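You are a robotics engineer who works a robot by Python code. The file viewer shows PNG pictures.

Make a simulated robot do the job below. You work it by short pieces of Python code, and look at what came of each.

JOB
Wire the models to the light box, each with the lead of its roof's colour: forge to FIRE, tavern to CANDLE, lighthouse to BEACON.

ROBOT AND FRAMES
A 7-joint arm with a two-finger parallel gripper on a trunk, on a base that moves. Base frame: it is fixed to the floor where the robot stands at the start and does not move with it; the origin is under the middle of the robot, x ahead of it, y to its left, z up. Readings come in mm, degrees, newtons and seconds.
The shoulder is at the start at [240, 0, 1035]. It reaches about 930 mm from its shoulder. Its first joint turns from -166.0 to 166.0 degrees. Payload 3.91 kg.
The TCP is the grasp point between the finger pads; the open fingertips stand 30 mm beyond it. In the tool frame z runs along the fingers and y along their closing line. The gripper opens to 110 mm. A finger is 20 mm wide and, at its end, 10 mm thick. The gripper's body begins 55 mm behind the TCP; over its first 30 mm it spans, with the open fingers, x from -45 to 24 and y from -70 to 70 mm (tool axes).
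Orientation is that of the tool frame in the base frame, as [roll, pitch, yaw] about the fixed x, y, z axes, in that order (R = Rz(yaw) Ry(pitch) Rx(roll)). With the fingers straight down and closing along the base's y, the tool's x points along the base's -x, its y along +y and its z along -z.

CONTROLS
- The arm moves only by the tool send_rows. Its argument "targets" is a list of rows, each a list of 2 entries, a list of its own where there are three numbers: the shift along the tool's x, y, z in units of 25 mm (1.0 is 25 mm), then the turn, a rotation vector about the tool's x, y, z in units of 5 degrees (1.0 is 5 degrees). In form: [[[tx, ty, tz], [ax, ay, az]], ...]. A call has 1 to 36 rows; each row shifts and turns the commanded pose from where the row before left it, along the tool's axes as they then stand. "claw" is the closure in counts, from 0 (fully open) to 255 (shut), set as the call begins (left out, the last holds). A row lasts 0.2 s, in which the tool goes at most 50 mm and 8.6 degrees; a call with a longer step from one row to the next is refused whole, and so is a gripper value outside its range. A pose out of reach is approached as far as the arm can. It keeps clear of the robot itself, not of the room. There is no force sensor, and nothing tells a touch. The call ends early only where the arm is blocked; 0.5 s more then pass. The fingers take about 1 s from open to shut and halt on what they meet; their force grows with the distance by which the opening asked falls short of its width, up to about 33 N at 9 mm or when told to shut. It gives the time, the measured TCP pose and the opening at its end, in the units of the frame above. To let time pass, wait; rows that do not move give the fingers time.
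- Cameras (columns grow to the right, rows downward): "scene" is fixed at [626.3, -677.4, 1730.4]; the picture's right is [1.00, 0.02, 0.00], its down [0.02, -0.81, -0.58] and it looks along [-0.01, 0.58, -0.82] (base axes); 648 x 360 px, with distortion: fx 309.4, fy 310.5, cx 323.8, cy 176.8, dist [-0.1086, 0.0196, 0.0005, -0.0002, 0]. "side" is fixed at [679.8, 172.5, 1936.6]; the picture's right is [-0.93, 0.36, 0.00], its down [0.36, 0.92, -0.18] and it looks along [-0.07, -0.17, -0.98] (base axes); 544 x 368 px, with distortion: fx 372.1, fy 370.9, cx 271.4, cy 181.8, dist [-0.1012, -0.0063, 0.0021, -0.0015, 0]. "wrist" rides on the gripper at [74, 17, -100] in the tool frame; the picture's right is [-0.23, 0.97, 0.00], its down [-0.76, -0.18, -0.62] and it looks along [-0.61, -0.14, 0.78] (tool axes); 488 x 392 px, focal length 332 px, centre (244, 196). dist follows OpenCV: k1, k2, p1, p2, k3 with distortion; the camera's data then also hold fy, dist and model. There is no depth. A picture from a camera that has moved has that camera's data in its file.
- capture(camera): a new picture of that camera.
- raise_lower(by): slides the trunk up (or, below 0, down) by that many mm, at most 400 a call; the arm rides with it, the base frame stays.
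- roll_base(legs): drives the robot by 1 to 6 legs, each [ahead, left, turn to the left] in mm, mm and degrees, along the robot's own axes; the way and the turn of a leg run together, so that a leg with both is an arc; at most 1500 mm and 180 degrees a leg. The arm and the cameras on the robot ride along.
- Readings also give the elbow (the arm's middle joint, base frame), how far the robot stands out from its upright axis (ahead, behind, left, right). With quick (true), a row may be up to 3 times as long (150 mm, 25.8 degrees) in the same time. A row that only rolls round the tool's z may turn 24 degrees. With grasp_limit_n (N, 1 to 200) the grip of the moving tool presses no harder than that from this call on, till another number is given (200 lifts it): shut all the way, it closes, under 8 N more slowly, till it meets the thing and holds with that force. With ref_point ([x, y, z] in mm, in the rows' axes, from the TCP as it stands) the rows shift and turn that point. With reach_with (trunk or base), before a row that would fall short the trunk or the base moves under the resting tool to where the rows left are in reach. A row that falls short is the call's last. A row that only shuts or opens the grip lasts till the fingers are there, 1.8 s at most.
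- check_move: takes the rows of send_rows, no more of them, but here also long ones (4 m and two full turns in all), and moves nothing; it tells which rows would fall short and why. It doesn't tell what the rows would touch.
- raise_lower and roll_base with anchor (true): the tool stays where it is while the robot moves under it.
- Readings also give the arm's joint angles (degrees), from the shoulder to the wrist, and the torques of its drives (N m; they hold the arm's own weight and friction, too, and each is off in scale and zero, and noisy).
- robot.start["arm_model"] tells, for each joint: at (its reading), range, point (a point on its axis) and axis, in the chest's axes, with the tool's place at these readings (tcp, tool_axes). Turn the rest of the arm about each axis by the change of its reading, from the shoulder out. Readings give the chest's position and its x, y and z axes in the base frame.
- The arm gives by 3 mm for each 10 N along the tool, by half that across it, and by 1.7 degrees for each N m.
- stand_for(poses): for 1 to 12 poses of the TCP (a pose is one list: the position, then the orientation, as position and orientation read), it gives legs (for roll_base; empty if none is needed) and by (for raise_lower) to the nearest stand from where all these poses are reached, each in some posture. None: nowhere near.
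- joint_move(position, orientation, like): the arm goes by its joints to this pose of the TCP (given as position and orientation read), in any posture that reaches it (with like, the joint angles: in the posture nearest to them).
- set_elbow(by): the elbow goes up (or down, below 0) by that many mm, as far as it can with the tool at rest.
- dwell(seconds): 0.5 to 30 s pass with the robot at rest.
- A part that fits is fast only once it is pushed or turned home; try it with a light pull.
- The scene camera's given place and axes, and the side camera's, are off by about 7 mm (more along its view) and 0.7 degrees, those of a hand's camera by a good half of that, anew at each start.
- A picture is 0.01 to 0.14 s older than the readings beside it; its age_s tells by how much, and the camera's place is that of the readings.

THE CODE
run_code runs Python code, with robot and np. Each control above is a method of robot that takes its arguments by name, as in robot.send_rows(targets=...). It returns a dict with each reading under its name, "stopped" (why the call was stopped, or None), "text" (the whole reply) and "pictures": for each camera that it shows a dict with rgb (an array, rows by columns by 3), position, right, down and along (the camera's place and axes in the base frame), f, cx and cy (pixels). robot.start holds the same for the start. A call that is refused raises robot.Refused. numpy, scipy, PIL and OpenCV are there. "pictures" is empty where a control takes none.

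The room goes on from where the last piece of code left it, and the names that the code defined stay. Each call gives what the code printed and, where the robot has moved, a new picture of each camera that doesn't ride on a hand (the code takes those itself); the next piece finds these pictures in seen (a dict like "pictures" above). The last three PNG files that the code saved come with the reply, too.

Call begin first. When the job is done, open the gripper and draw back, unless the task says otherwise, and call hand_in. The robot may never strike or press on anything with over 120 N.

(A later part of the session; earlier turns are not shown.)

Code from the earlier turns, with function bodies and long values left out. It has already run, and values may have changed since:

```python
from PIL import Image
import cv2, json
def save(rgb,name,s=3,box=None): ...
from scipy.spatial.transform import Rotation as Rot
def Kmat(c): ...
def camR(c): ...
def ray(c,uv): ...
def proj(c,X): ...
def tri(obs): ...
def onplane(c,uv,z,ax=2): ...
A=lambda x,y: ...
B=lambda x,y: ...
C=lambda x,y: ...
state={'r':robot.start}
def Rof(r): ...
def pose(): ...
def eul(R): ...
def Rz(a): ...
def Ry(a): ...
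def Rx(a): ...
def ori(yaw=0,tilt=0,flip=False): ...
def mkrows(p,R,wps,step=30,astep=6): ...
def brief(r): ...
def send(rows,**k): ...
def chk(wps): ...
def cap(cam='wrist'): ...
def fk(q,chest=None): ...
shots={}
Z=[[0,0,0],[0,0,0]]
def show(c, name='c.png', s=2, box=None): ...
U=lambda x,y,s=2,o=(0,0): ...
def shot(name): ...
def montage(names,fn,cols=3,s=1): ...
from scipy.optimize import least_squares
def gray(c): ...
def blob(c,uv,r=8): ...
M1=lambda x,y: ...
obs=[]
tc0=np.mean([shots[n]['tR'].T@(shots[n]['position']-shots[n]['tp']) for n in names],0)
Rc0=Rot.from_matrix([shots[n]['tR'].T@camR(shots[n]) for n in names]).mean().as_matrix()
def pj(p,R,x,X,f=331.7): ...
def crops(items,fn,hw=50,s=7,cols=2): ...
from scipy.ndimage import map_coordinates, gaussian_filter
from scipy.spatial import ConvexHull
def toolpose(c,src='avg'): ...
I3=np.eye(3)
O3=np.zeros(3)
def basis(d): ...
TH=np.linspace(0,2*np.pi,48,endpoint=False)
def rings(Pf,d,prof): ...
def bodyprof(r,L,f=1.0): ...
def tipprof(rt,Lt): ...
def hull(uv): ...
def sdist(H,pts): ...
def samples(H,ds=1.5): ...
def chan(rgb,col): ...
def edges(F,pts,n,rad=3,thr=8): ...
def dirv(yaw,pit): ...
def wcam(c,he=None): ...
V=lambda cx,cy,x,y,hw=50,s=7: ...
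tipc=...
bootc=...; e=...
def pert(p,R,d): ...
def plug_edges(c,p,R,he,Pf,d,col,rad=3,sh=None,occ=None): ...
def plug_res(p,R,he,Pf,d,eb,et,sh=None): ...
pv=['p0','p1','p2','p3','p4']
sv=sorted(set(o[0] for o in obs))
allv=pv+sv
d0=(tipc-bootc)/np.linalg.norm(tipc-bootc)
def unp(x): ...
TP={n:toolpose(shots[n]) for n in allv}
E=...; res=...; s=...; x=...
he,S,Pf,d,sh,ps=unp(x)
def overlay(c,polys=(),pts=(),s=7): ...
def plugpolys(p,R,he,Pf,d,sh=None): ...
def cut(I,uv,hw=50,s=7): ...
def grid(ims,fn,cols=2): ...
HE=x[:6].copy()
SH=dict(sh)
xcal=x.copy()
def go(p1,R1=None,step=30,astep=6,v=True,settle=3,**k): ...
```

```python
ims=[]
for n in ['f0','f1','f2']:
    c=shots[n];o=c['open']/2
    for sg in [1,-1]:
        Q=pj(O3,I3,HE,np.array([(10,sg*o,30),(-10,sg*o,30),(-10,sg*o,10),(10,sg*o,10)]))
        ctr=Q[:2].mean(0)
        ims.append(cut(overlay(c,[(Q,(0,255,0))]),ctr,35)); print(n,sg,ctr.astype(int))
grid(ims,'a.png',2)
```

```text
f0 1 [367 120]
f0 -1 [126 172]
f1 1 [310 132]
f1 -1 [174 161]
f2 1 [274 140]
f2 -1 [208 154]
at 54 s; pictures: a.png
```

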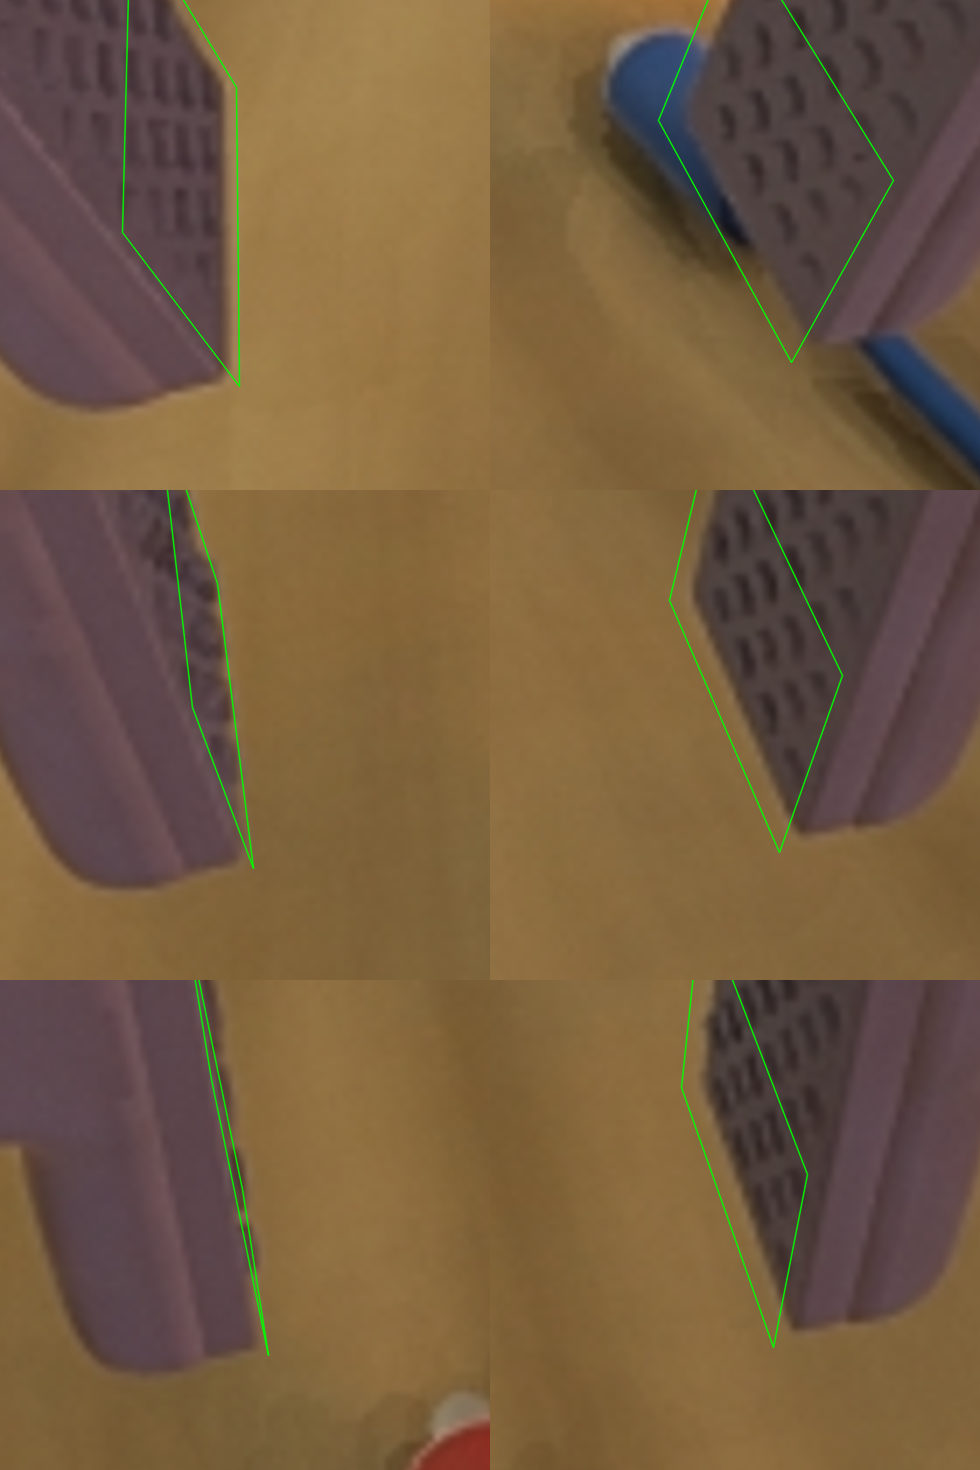

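```python
def W(cx,cy,a,b,hw=35,s=7):
    n=2*hw*s; return np.array([cx-hw+(n-1-a%n+.5)/s-.5,cy-hw+(n-1-b%n+.5)/s-.5])
fo=[(109.7,1,1,W(367,120,226,378)),(109.7,1,-1,W(367,120,222,78)),(109.7,-1,1,W(126,172,815,343)),(109.7,-1,-1,W(126,172,686,125)),
(62.1,1,1,W(310,132,240,860)),(62.1,-1,1,W(174,161,799,835)),(62.1,-1,-1,W(174,161,692,590)),
(30,1,1,W(274,140,257,1347)),(30,-1,1,W(208,154,794,1331)),(30,-1,-1,W(208,154,705,1075))]
def res2(y):
    x=y[:-3];e,wd,zt=y[-3:]
    return np.concatenate([res(x)]+[(pj(O3,I3,x[:6],(sx*wd,sg*(o/2+e),zt))-uv)/.5 for o,sg,sx,uv in fo]+[[(e-.7)/.5,(wd-10)/.5,(zt-29.7)/.7]])
s=least_squares(res2,np.r_[xcal,.7,10,30],loss='soft_l1',f_scale=2,max_nfev=20)
print(s.x[:24],s.x[-3:]); print(s.fun[-23:]); print(np.sqrt(np.diag(np.linalg.inv(s.jac.T@s.jac)))[:24]); print(np.sqrt(np.mean(res(s.x[:-3])**2)))
```

```text
[  -1.53    2.17    1.83    0.31    0.06    0.41  767.82  -23.92  825.7   767.9   -75.93  825.82  767.87 -127.92  826.01  666.61 -417.01  806.15  -86.83    1.04    6.14
   28.55    2.71    8.92] [ 0.97  9.76 29.4 ]
[ 0.6   0.68 -0.2  -1.38  0.17 -1.17  1.07  3.85 -0.07  0.45 -0.72 -0.49 -0.2  -0.12 -0.03  0.47 -0.31 -0.11  0.5  -0.7   0.54 -0.49 -0.43]
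[0.49 0.45 0.71 0.17 0.16 0.11 0.56 0.33 0.62 0.55 0.31 0.6  0.58 0.35 0.61 0.24 0.35 0.62 0.17 0.34 0.04 0.22 0.05 0.11]
0.3637368745315766
at 54 s; pictures: none, as the robot has not moved
```

```python
xcal=s.x[:-3].copy(); HE,SOCK,Pf,d,SH,_=unp(xcal); HE=HE.copy(); redR=(Pf.copy(),np.degrees(np.arctan2(d[1],d[0])))
ZP=806.1
def fingerhull(o,sg):
    pts=[(sx*10,sg*(o/2+yy),zz) for sx in(1,-1) for yy,zz in[(0,30),(10,30),(0,-55),(18,-55),(15,10)]]
    return hull(pj(O3,I3,HE,np.array(pts,float)))
def occf(c,both=False):
    Hs=[fingerhull(c['open'],1)]+([fingerhull(c['open'],-1)] if both else [])
    return lambda s:np.any([sdist(H,s)<2 for H in Hs],0)
def fitplug(c,col,Pf,yaw,rads=(8,4,2),zs=.4,fn=None,z=None):
    p,R=toolpose(c); x=np.r_[Pf,yaw,0.]; z=ZP if z is None else z
    for rad in rads:
        eb,et=plug_edges(c,p,R,HE,x[:3],dirv(*x[3:]),col,rad,occ=occf(c,c['open']>20))
        s=least_squares(lambda x:np.r_[plug_res(p,R,HE,x[:3],dirv(*x[3:]),eb,et)/.7,(x[2]-z)/zs,(x[4]-.5)/1],x,loss='soft_l1'); x=s.x
    print('plug',x,'n',len(eb),len(et),'rms',round(np.sqrt(np.mean(s.fun**2))*.7,2))
    if fn: Image.fromarray(cut(overlay(c,plugpolys(p,R,HE,x[:3],dirv(*x[3:])),[(eb,(255,255,255)),(et,(0,0,255))]),pj(p,R,HE,x[:3]-dirv(*x[3:])*12),70)).save(fn)
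    return x
def grasp_pose(Pf,yaw,tilt,back=24,clear=1.2):
    R=ori(yaw,tilt); corner=np.array(Pf)-dirv(yaw,0)*back; corner[2]=ZP-6.2+clear
    return corner-R@np.array([10,0,30.]),R
def now():
    c=shot('now'); return toolpose(c)
def move_by(dp,dR=I3,n=None,settle=3,**k):
    p,R=pose()
    rows=mkrows(p,R,[(p+np.array(dp,float),dR@R)],k.pop('step',15),k.pop('astep',4))+[Z]*settle
    r=send(rows,**k)
    if r['stopped']: print('STOP',r['text'])
    return r
def fine(p1,R1,tol=.6,n=4,v=True,gain=1.0):
    for i in range(n+1):
        p,R=now(); e=p1-p; er=Rot.from_matrix(R1@R.T)
        if v: print(' err',e,np.degrees(er.as_rotvec()))
        if (np.abs(e).max()<tol and np.degrees(er.magnitude())<.5) or i==n: break
        move_by(e*gain,er.as_matrix())
    return p,R
send([Z]*3,claw=175)
gp,gR=grasp_pose(*redR,20); print(gp)
go(gp+[0,0,10],gR,step=15); fine(gp+[0,0,10],gR)
xp=fitplug(shot('g0'),'red',*redR,fn='a.png')
```

```text
[ 665.23 -392.18  832.71]
t 56.4 pos [665.7, -390.6, 844.9] ori [179.8, 20.0, 93.0] open 35.0 q [85.8, 92.9, -90.7, 97.0, -107.1, 91.8, -82.0] elbow [301.7, -357.3, 1041.0] stopped None
 err [-0.2  -1.09 -0.91] [0.02 0.17 0.18]
 err [ 0.04  1.24 -0.61] [ 0.09  0.09 -0.36]
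 err [ 0.07 -0.35  1.01] [ 0.15 -0.49  0.1 ]
 err [ 1.5  -0.93 -0.74] [0.11 0.11 0.13]
 err [-0.65  1.21  0.19] [-0.35  0.06  0.16]
plug [ 666.91 -417.15  806.97  -86.74    0.91] n 89 12 rms 0.27
at 60 s; pictures: scene, side, a.png
```

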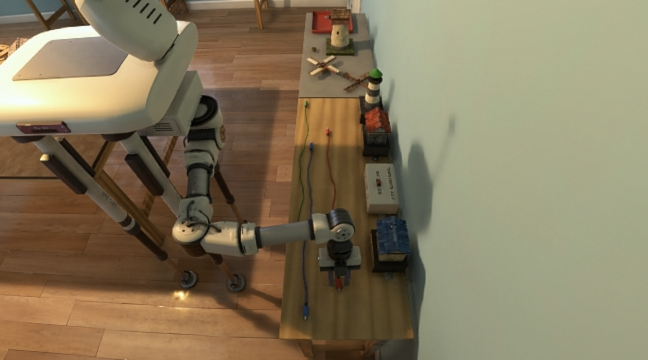

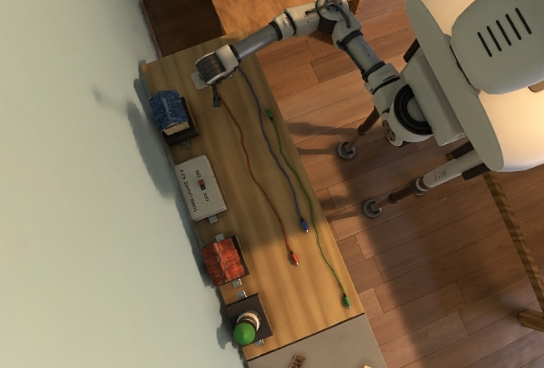

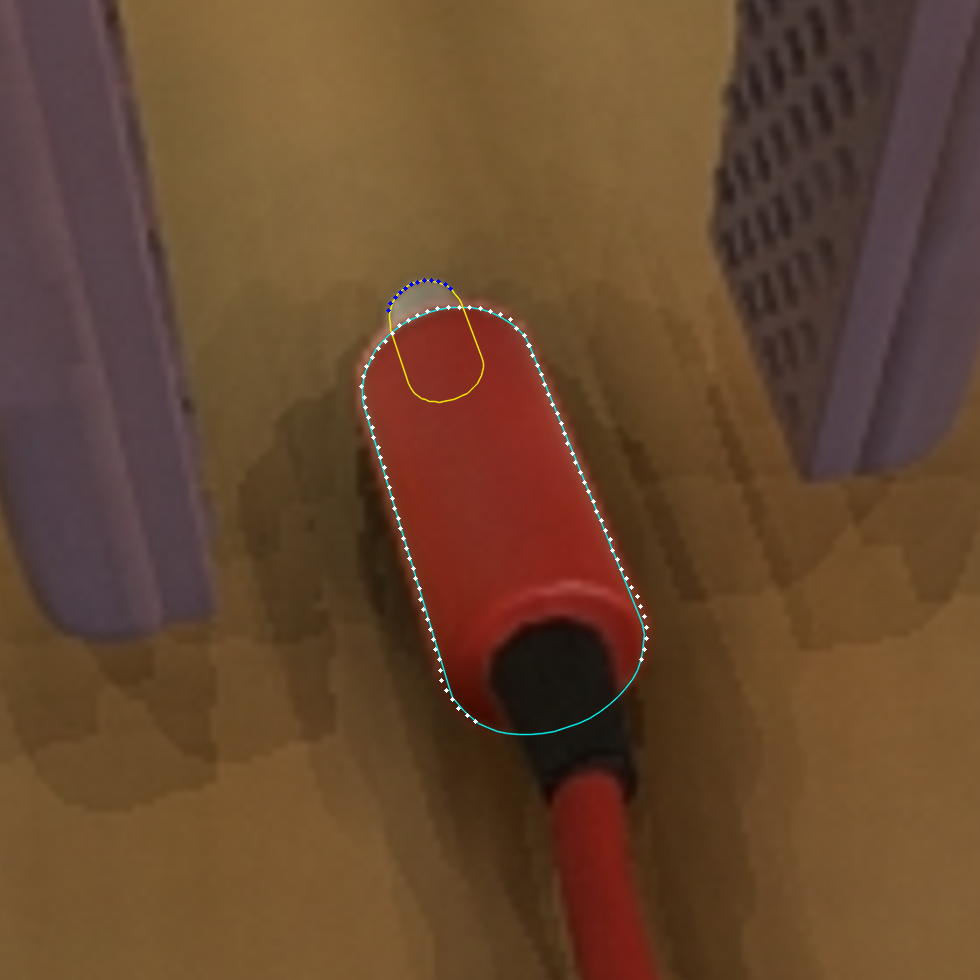

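```python
def gauge(c,p,R,x0):
    # tool shift from picture only (orientation held)
    dx=np.zeros(3)
    for rad in (6,2):
        eb,et=plug_edges(c,p+dx,R,HE,x0[:3],dirv(*x0[3:]),'red',rad,occ=occf(c,True))
        dx=least_squares(lambda d:plug_res(p+d,R,HE,x0[:3],dirv(*x0[3:]),eb,et),dx,loss='soft_l1').x
    return dx
p,R=toolpose(shots['g0']); g0=gauge(shots['g0'],p,R,xp); tot=np.zeros(3)
for dp in [(0,0,1),(0,0,1),(0,0,-1),(0,0,-1),(.5,0,0),(.5,0,0),(-.5,0,0),(-.5,0,0),(0,1,0),(0,1,0),(0,-1,0),(0,-1,0)]:
    move_by(dp); tot+=dp; c=shot('t')
    print(tot,'vis',gauge(c,p,R,xp)-g0,'tcp',c['tp']-p,'cam',toolpose(c,'cam')[0]-p,state['r']['joint torques'])
```

```text
[0. 0. 1.] vis [ 0.02 -0.96  0.05] tcp [ 0.22  0.39 -1.62] cam [ 0.61 -1.52 -1.14] [0.1, 23.61, 10.41, 0.15, -0.45, -0.01, 0.02]
[0. 0. 2.] vis [ 0.06 -1.17  1.3 ] tcp [-0.58 -0.41  1.98] cam [ 0.02 -1.65  0.55] [0.21, 23.68, 10.15, 0.04, -0.45, 0.0, 0.02]
[0. 0. 1.] vis [ 0.04 -1.16  1.22] tcp [-0.68 -0.41  1.88] cam [ 0.02 -1.64  0.54] [0.15, 23.71, 10.37, 0.02, -0.48, 0.0, -0.01]
[0. 0. 0.] vis [ 0.06 -0.93  0.32] tcp [-0.08 -0.31 -0.02] cam [ 0.31 -0.87 -0.79] [0.2, 23.78, 10.27, -0.04, -0.46, -0.01, -0.01]
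[0.5 0.  0. ] vis [ 1.07 -1.17  0.13] tcp [ 0.72 -0.21 -0.62] cam [1.45 0.62 0.14] [0.3, 23.59, 10.31, 0.15, -0.44, 0.0, 0.04]
[1. 0. 0.] vis [ 2.09 -1.01  0.15] tcp [ 1.82  0.89 -0.02] cam [ 2.99 -1.66 -0.71] [0.26, 23.65, 10.25, 0.12, -0.46, 0.01, 0.02]
[0.5 0.  0. ] vis [ 1.06 -1.13  0.1 ] tcp [ 0.02  0.39 -0.42] cam [ 1.43 -0.49 -0.74] [0.14, 23.78, 10.4, -0.13, -0.43, 0.01, -0.01]
[0. 0. 0.] vis [ 1.08 -1.16  0.07] tcp [ 0.02  0.39 -0.42] cam [ 1.42 -0.49 -0.75] [0.14, 23.6, 10.2, 0.02, -0.43, 0.0, 0.01]
[0. 1. 0.] vis [0.07 0.26 0.44] tcp [ 0.12  1.19 -0.02] cam [-0.17 -0.24 -0.55] [0.1, 23.66, 10.31, -0.17, -0.45, 0.0, 0.02]
[0. 2. 0.] vis [0.07 1.15 0.33] tcp [-0.18  1.99 -0.32] cam [ 0.72 -0.22 -1.43] [0.31, 23.48, 10.32, -0.01, -0.45, -0.02, 0.02]
[0. 1. 0.] vis [0.11 0.3  0.45] tcp [-0.58  1.49  0.48] cam [ 0.72 -0.59  0.6 ] [0.12, 23.6, 10.32, 0.01, -0.45, 0.0, 0.03]
[0. 0. 0.] vis [ 0.12 -0.82  0.35] tcp [ 0.92 -0.11  0.48] cam [ 0.35 -1.5  -0.2 ] [0.22, 23.77, 10.35, 0.09, -0.45, -0.03, 0.04]
at 71 s; pictures: scene, side
```

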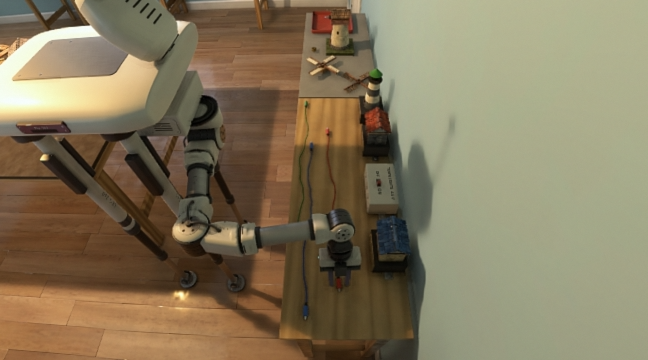

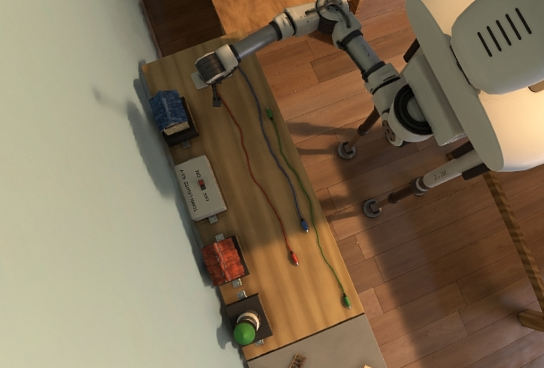

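```python
def plug_in_tool(c,col,Pt,dt,rads=(6,3,2),ys=None,ps=3.,fn=None,axs=None,v=True):
    # Pt,dt: guess in tool frame. params: front centre, yaw (about mid-plane normal), pitch
    pit0=np.degrees(np.arctan2(dt[2],-dt[0]))
    D=lambda x:np.array([-np.cos(np.radians(x[4]))*np.cos(np.radians(x[3])),np.sin(np.radians(x[3])),np.sin(np.radians(x[4]))*np.cos(np.radians(x[3]))])
    x=np.r_[Pt,np.degrees(np.arcsin(dt[1])),pit0]
    for rad in rads:
        eb,et=plug_edges(c,O3,I3,HE,x[:3],D(x),col,rad,occ=occf(c,c['open']>20))
        def rs(x):
            pr=[(x[4]-pit0)/ps]
            if ys: pr+=[x[1]/ys,x[3]/1.]
            if axs: pr+=list((x[:3]-Pt)[[0,2]]/axs)
            return np.r_[plug_res(O3,I3,HE,x[:3],D(x),eb,et)/.7,pr]
        s=least_squares(rs,x,loss='soft_l1'); x=s.x
    if v: print('plug in tool',x,'n',len(eb),len(et),'rms',round(np.sqrt(np.mean(s.fun**2))*.7,2))
    if fn: Image.fromarray(cut(overlay(c,plugpolys(O3,I3,HE,x[:3],D(x)),[(eb,(255,255,255)),(et,(0,0,255))]),pj(O3,I3,HE,x[:3]-D(x)*8),70)).save(fn)
    return x[:3],D(x)
move_by((0,0,-9.3),step=5); c=shot('g1'); p,R=toolpose(c); print(p,gp)
Pt_nom=gR.T@(redR[0]-gp); dt_nom=gR.T@dirv(redR[1],0); print(Pt_nom,dt_nom)
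xp=fitplug(c,'red',*redR)
Pt,dt=plug_in_tool(c,'red',Pt_nom,dt_nom,ps=1,fn='a.png')
```

```text
[ 665.96 -394.26  832.92] [ 665.23 -392.18  832.71]
[-14.28  -0.    33.47] [-0.94 -0.    0.34]
plug [ 667.14 -416.06  807.2   -86.75    0.26] n 90 11 rms 0.29
plug in tool [-11.41   0.09  30.82   0.09  19.88] n 90 10 rms 0.2
at 72 s; pictures: scene, side, a.png
```

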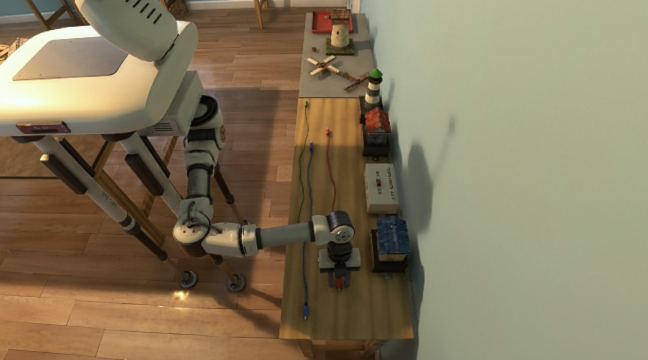

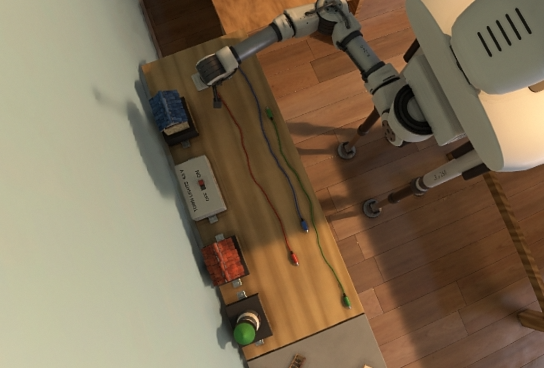

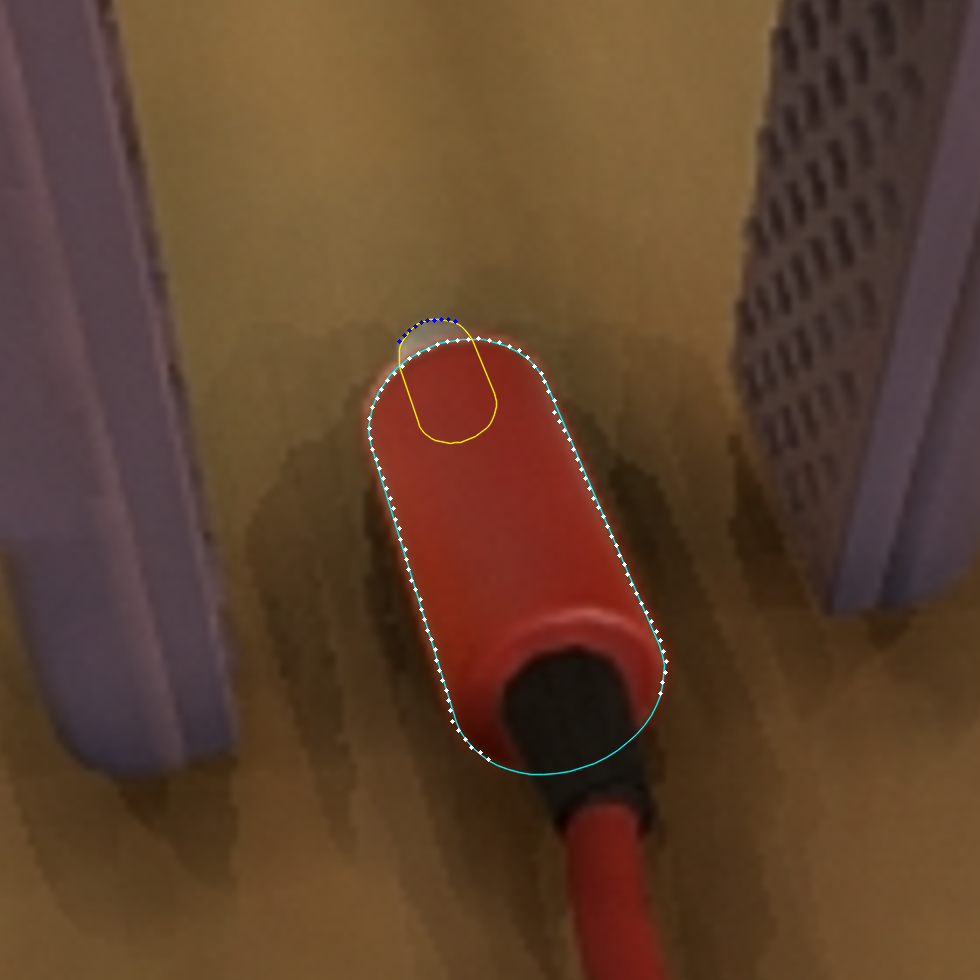

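```python
move_by((-.1,2.2,0)); c=shot('g2')
SH['b']=0.
def plug_res(p,R,he,Pf,d,eb,et,sh=None):
    sh=sh or SH
    Hb=hull(pj(p,R,he,rings(Pf,d,bodyprof(sh['r'],sh['L']))))
    Ht=hull(pj(p,R,he,rings(Pf,d,tipprof(sh['rt'],sh['Lt']))))
    return np.r_[sdist(Hb,eb)+sh.get('b',0),sdist(Ht,et)]
pv2=pv+['f0','g0','g1','g2']; allv=pv2+sv; TP={n:toolpose(shots[n]) for n in allv}
y=np.r_[xcal[:24],np.zeros(6*len(allv)),1,9.8,29.4,0.]
for rad in (4,2):
    he,S,Pf,d,sh,ps=unp(y[:-4])
    E={n:plug_edges(shots[n],*ps[n],he,Pf,d,'red',rad,sh) for n in pv2}
    def res3(y):
        he,S,Pf,d,sh,ps=unp(y[:-4]); e,wd,zt,sh['b']=y[-4:]
        r=[(pj(*ps[n],he,S[k])-uv)/.15 for n,k,uv in obs]
        r+=[plug_res(*ps[n],he,Pf,d,*E[n],sh)/.7 for n in pv2]
        r+=[he[:3]/3,he[3:]/.4,(y[24:-4].reshape(-1,6)/[.4,.4,.4,.1,.1,.1]).ravel()]
        r+=[(pj(O3,I3,he,(sx*wd,sg*(o/2+e),zt))-uv)/.5 for o,sg,sx,uv in fo]+[[(e-.7)/.5,(wd-10)/.5,(zt-29.7)/.7]]
        return np.concatenate(r)
    s=least_squares(res3,y,loss='soft_l1',f_scale=2,max_nfev=10); y=s.x
    print(y[:24],y[-4:])
print(y[24:-4].reshape(-1,6)[:9])
he,S,Pf,d,sh,ps=unp(y[:-4]); p,R=ps['g2']; print('plug in tool',R.T@(Pf-p),R.T@d,'tool',p)
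```

```text
[  -1.38    2.07    2.02    0.25    0.11    0.44  767.86  -23.88  825.79  767.96  -75.89  825.88  767.95 -127.86  826.04  666.66 -417.25  806.41  -86.74    0.69    6.67
   29.12    2.75    8.65] [ 0.96  9.76 29.47  1.08]
[  -1.35    2.05    2.      0.23    0.11    0.45  767.86  -23.88  825.85  767.96  -75.88  825.94  767.95 -127.86  826.09  666.64 -417.28  806.41  -86.73    0.82    6.71
   29.02    2.71    8.64] [ 0.96  9.76 29.44  1.09]
[[-0.35  0.25 -0.56  0.05  0.04  0.  ]
 [ 0.02 -0.05 -0.01 -0.   -0.    0.02]
 [ 0.67  0.06  0.15  0.01 -0.04 -0.01]
 [-0.31 -0.22  0.3  -0.    0.02  0.02]
 [ 0.1  -0.27  0.58 -0.01 -0.01 -0.  ]
 [ 0.33 -0.14 -0.03 -0.01 -0.02 -0.  ]
 [-0.24  0.34 -0.33  0.02  0.01  0.  ]
 [-0.37  0.04 -0.03 -0.01  0.01 -0.01]
 [ 0.26  0.01 -0.06 -0.01 -0.01 -0.02]]
plug in tool [-15.34  -0.31  33.69] [-0.95  0.    0.32] tool [ 665.53 -391.54  832.98]
at 73 s; pictures: scene, side
```

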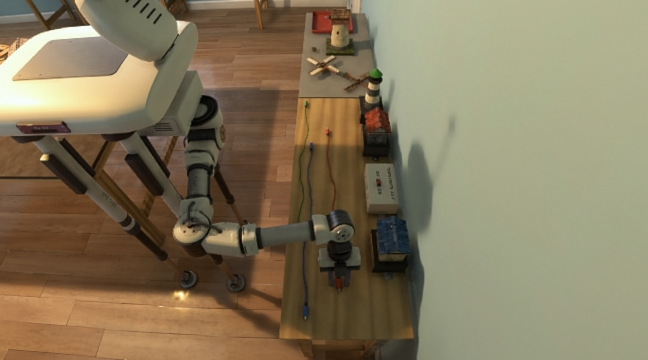

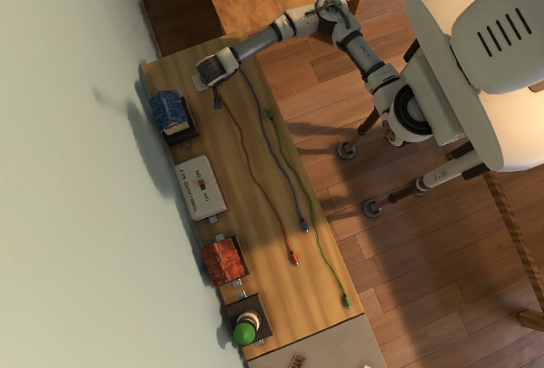

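```python
ycal=y.copy(); HE=he.copy(); SOCK={k:v.copy() for k,v in S.items()}; SH=dict(sh); SH['b']=y[-1]; ZP=806.3
Pt0,dt0=R.T@(Pf-p),R.T@d
plug_in_tool(shots['g2'],'red',Pt0,dt0,ps=1)
brief(send([Z]*6,claw=255)); c=shot('g3')
plug_in_tool(c,'red',Pt0,dt0,ys=.3,axs=1,fn='a.png')
brief(move_by((0,0,25),step=6)); c=shot('g4')
Pt,dt=plug_in_tool(c,'red',Pt0,dt0,ys=.3,axs=1,fn='b.png')
```

```text
plug in tool [-15.23  -0.27  33.55   0.24  19.13] n 93 5 rms 0.14
t 74.8 pos [664.5, -390.9, 833.2] ori [179.9, 19.6, 93.0] open 11.3 q [85.8, 92.2, -91.6, 96.9, -107.4, 90.9, -81.9] elbow [299.2, -357.4, 1035.1] stopped None
plug in tool [-15.43   0.03  33.3    0.33  18.55] n 45 0 rms 0.26
t 76.5 pos [665.3, -391.1, 858.4] ori [179.9, 19.6, 93.0] open 11.3 q [85.8, 94.1, -89.7, 96.7, -105.3, 92.4, -82.5] elbow [301.7, -354.8, 1050.2] stopped None
plug in tool [-15.51   0.02  33.36   0.27  18.51] n 45 0 rms 0.24
at 77 s; pictures: scene, side, a.png, b.png
```

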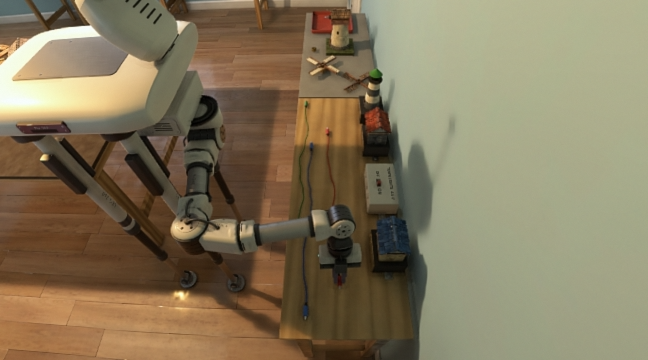

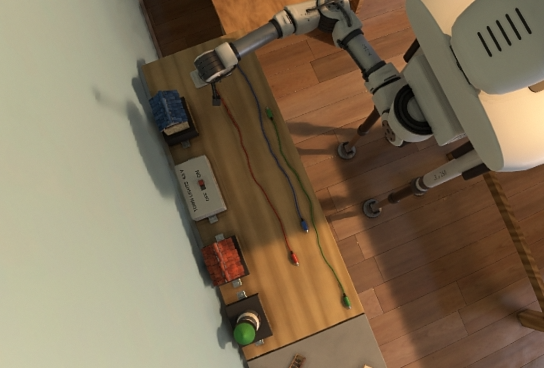

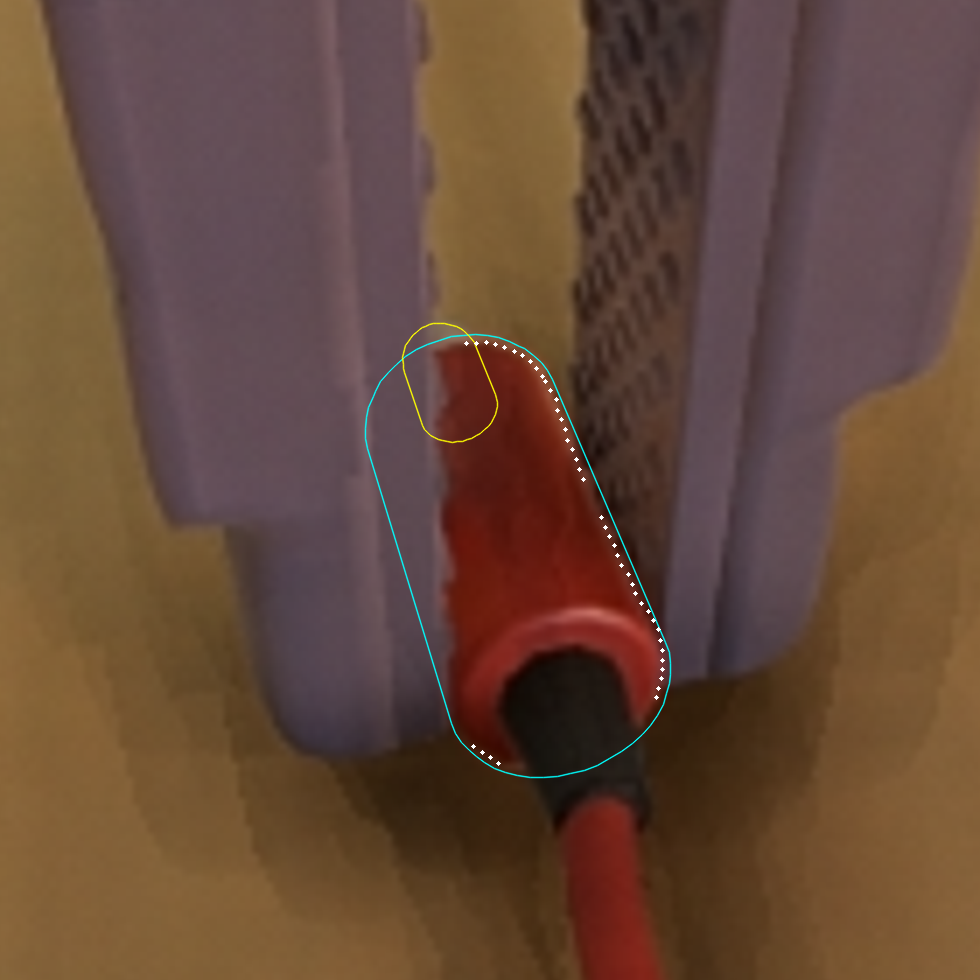

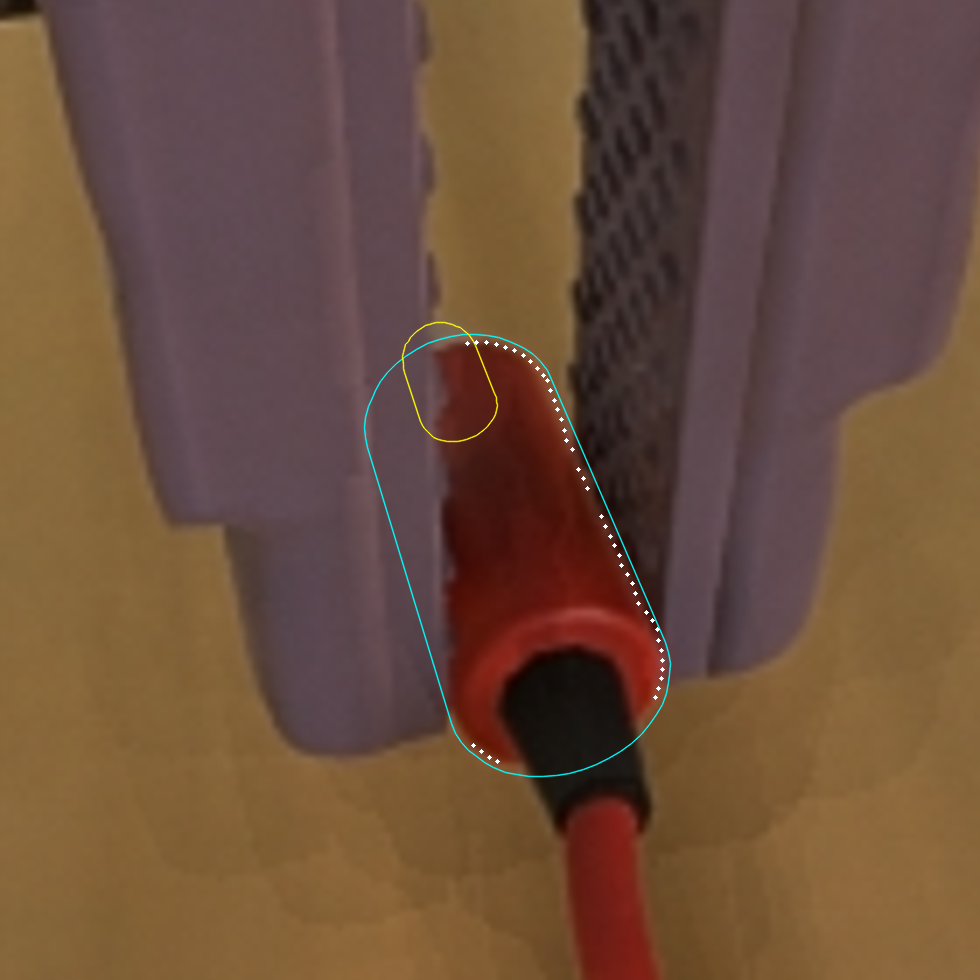

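```python
def top(fn='b.png'):
    a=cap('scene')['rgb'];b=cap('side')['rgb']
    A_=Image.fromarray(a).crop((260,70,440,350)).resize((720,1120),Image.BICUBIC)
    B_=Image.fromarray(b).crop((130,30,380,360)).resize((848,1120),Image.BICUBIC)
    Image.fromarray(np.hstack([np.array(A_),np.array(B_)])).save(fn)
go((685,-330,870),ori(-30,20),step=12,astep=4)
go((695,-230,870),ori(0,20),step=12,astep=4)
show(shot('t'),'a.png'); top()
```

```text
t 80.2 pos [684.2, -329.9, 869.0] ori [-179.8, 20.3, 150.3] open 11.3 q [91.1, 92.5, -86.8, 107.1, -101.5, 78.5, -132.9] elbow [264.9, -361.7, 1043.5] stopped None
t 82.7 pos [694.6, -231.2, 871.0] ori [179.9, 20.0, 179.9] open 11.3 q [88.1, 91.5, -85.6, 114.3, -95.8, 75.5, -152.7] elbow [287.3, -357.4, 1041.1] stopped None
at 85 s; pictures: scene, side, a.png, b.png
```

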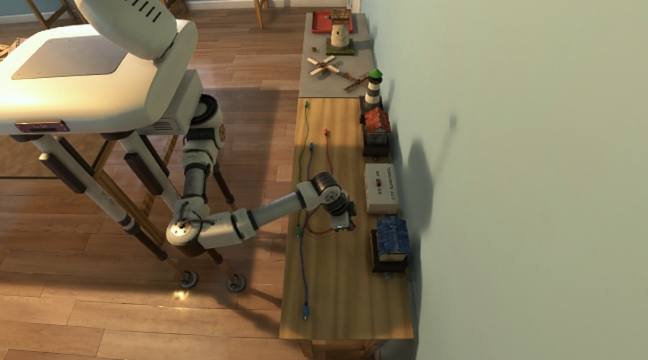

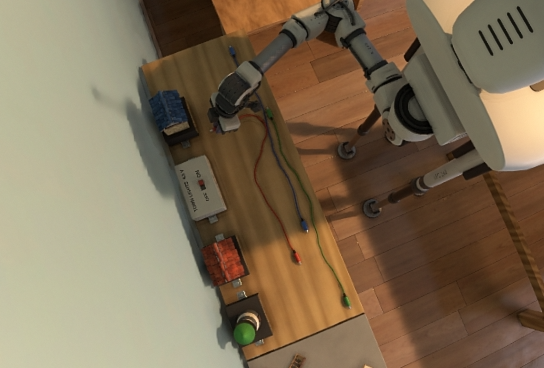

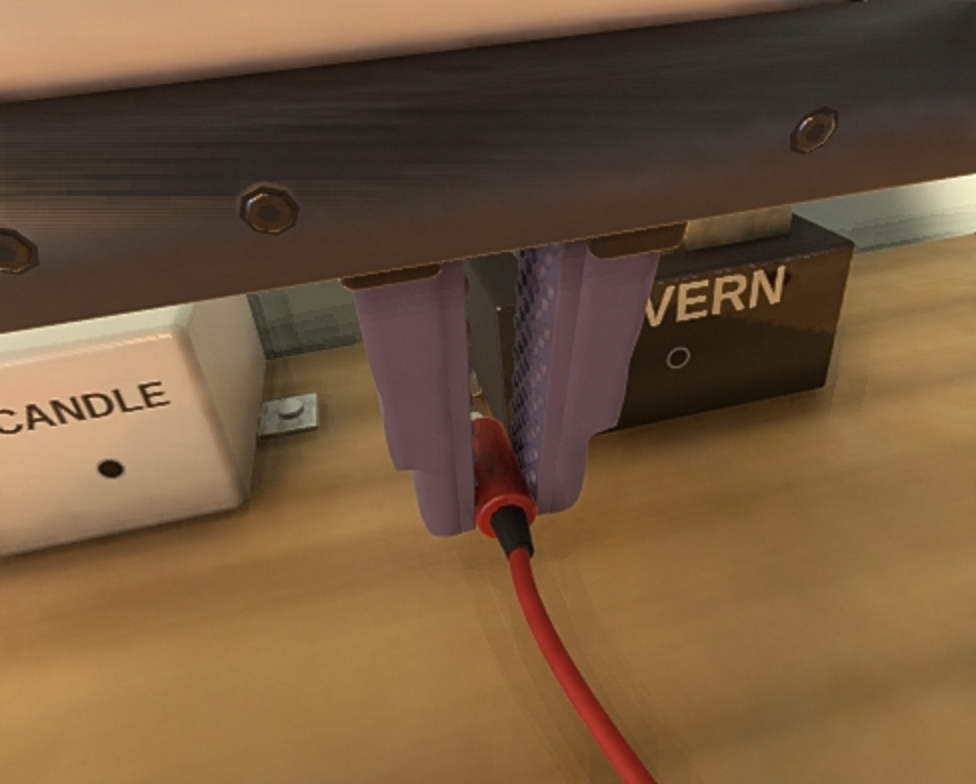

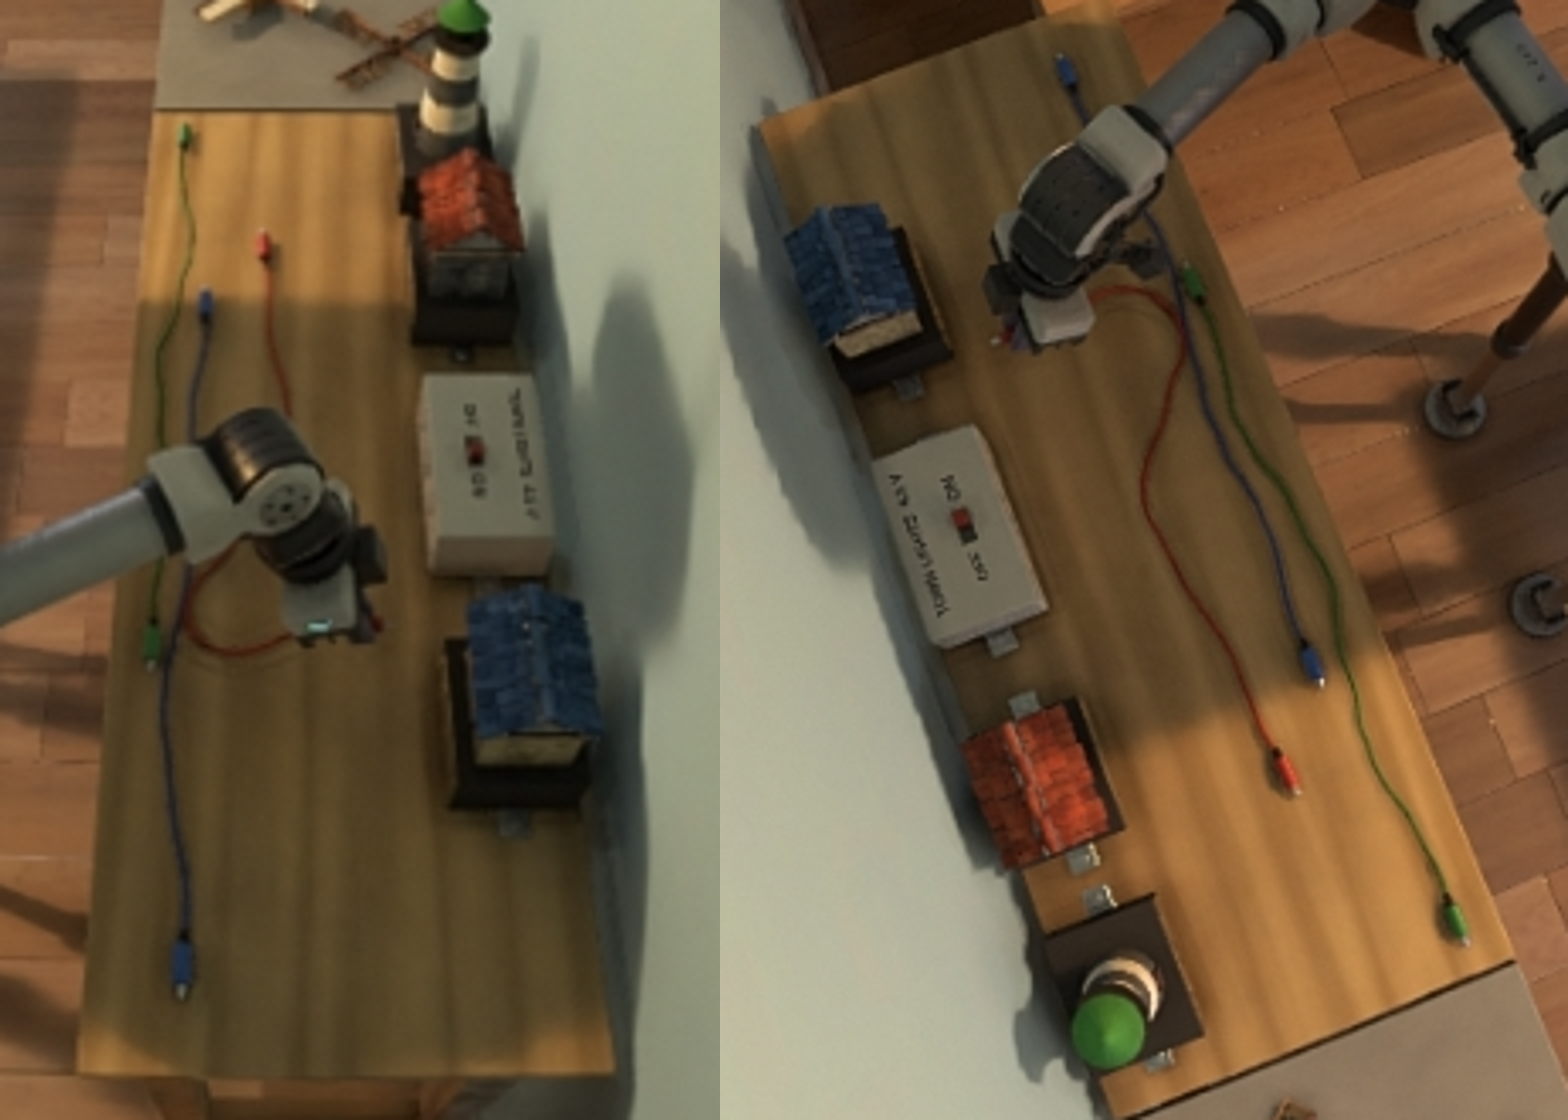

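```python
go((715,-215,860),ori(0,19),step=10)
go((718,-76,853),ori(0,19),step=10)
c=shot('i0'); show(c,'a.png'); top()
Pt,dt=plug_in_tool(c,'red',Pt0,dt0,ys=.3,axs=1,fn='c.png')
```

```text
t 86.6 pos [716.3, -213.8, 859.1] ori [-180.0, 18.9, 180.0] open 11.3 q [83.4, 91.5, -87.1, 111.6, -96.7, 75.5, -150.6] elbow [318.8, -352.6, 1038.0] stopped None
t 90.4 pos [718.1, -75.8, 853.5] ori [-180.0, 18.9, -179.9] open 11.3 q [70.8, 93.4, -88.8, 120.4, -101.1, 77.1, -128.6] elbow [389.9, -327.8, 1051.0] stopped None
plug in tool [-15.48   0.14  33.47   0.36  18.77] n 48 0 rms 0.23
at 92 s; pictures: scene, side, a.png, b.png, c.png
```

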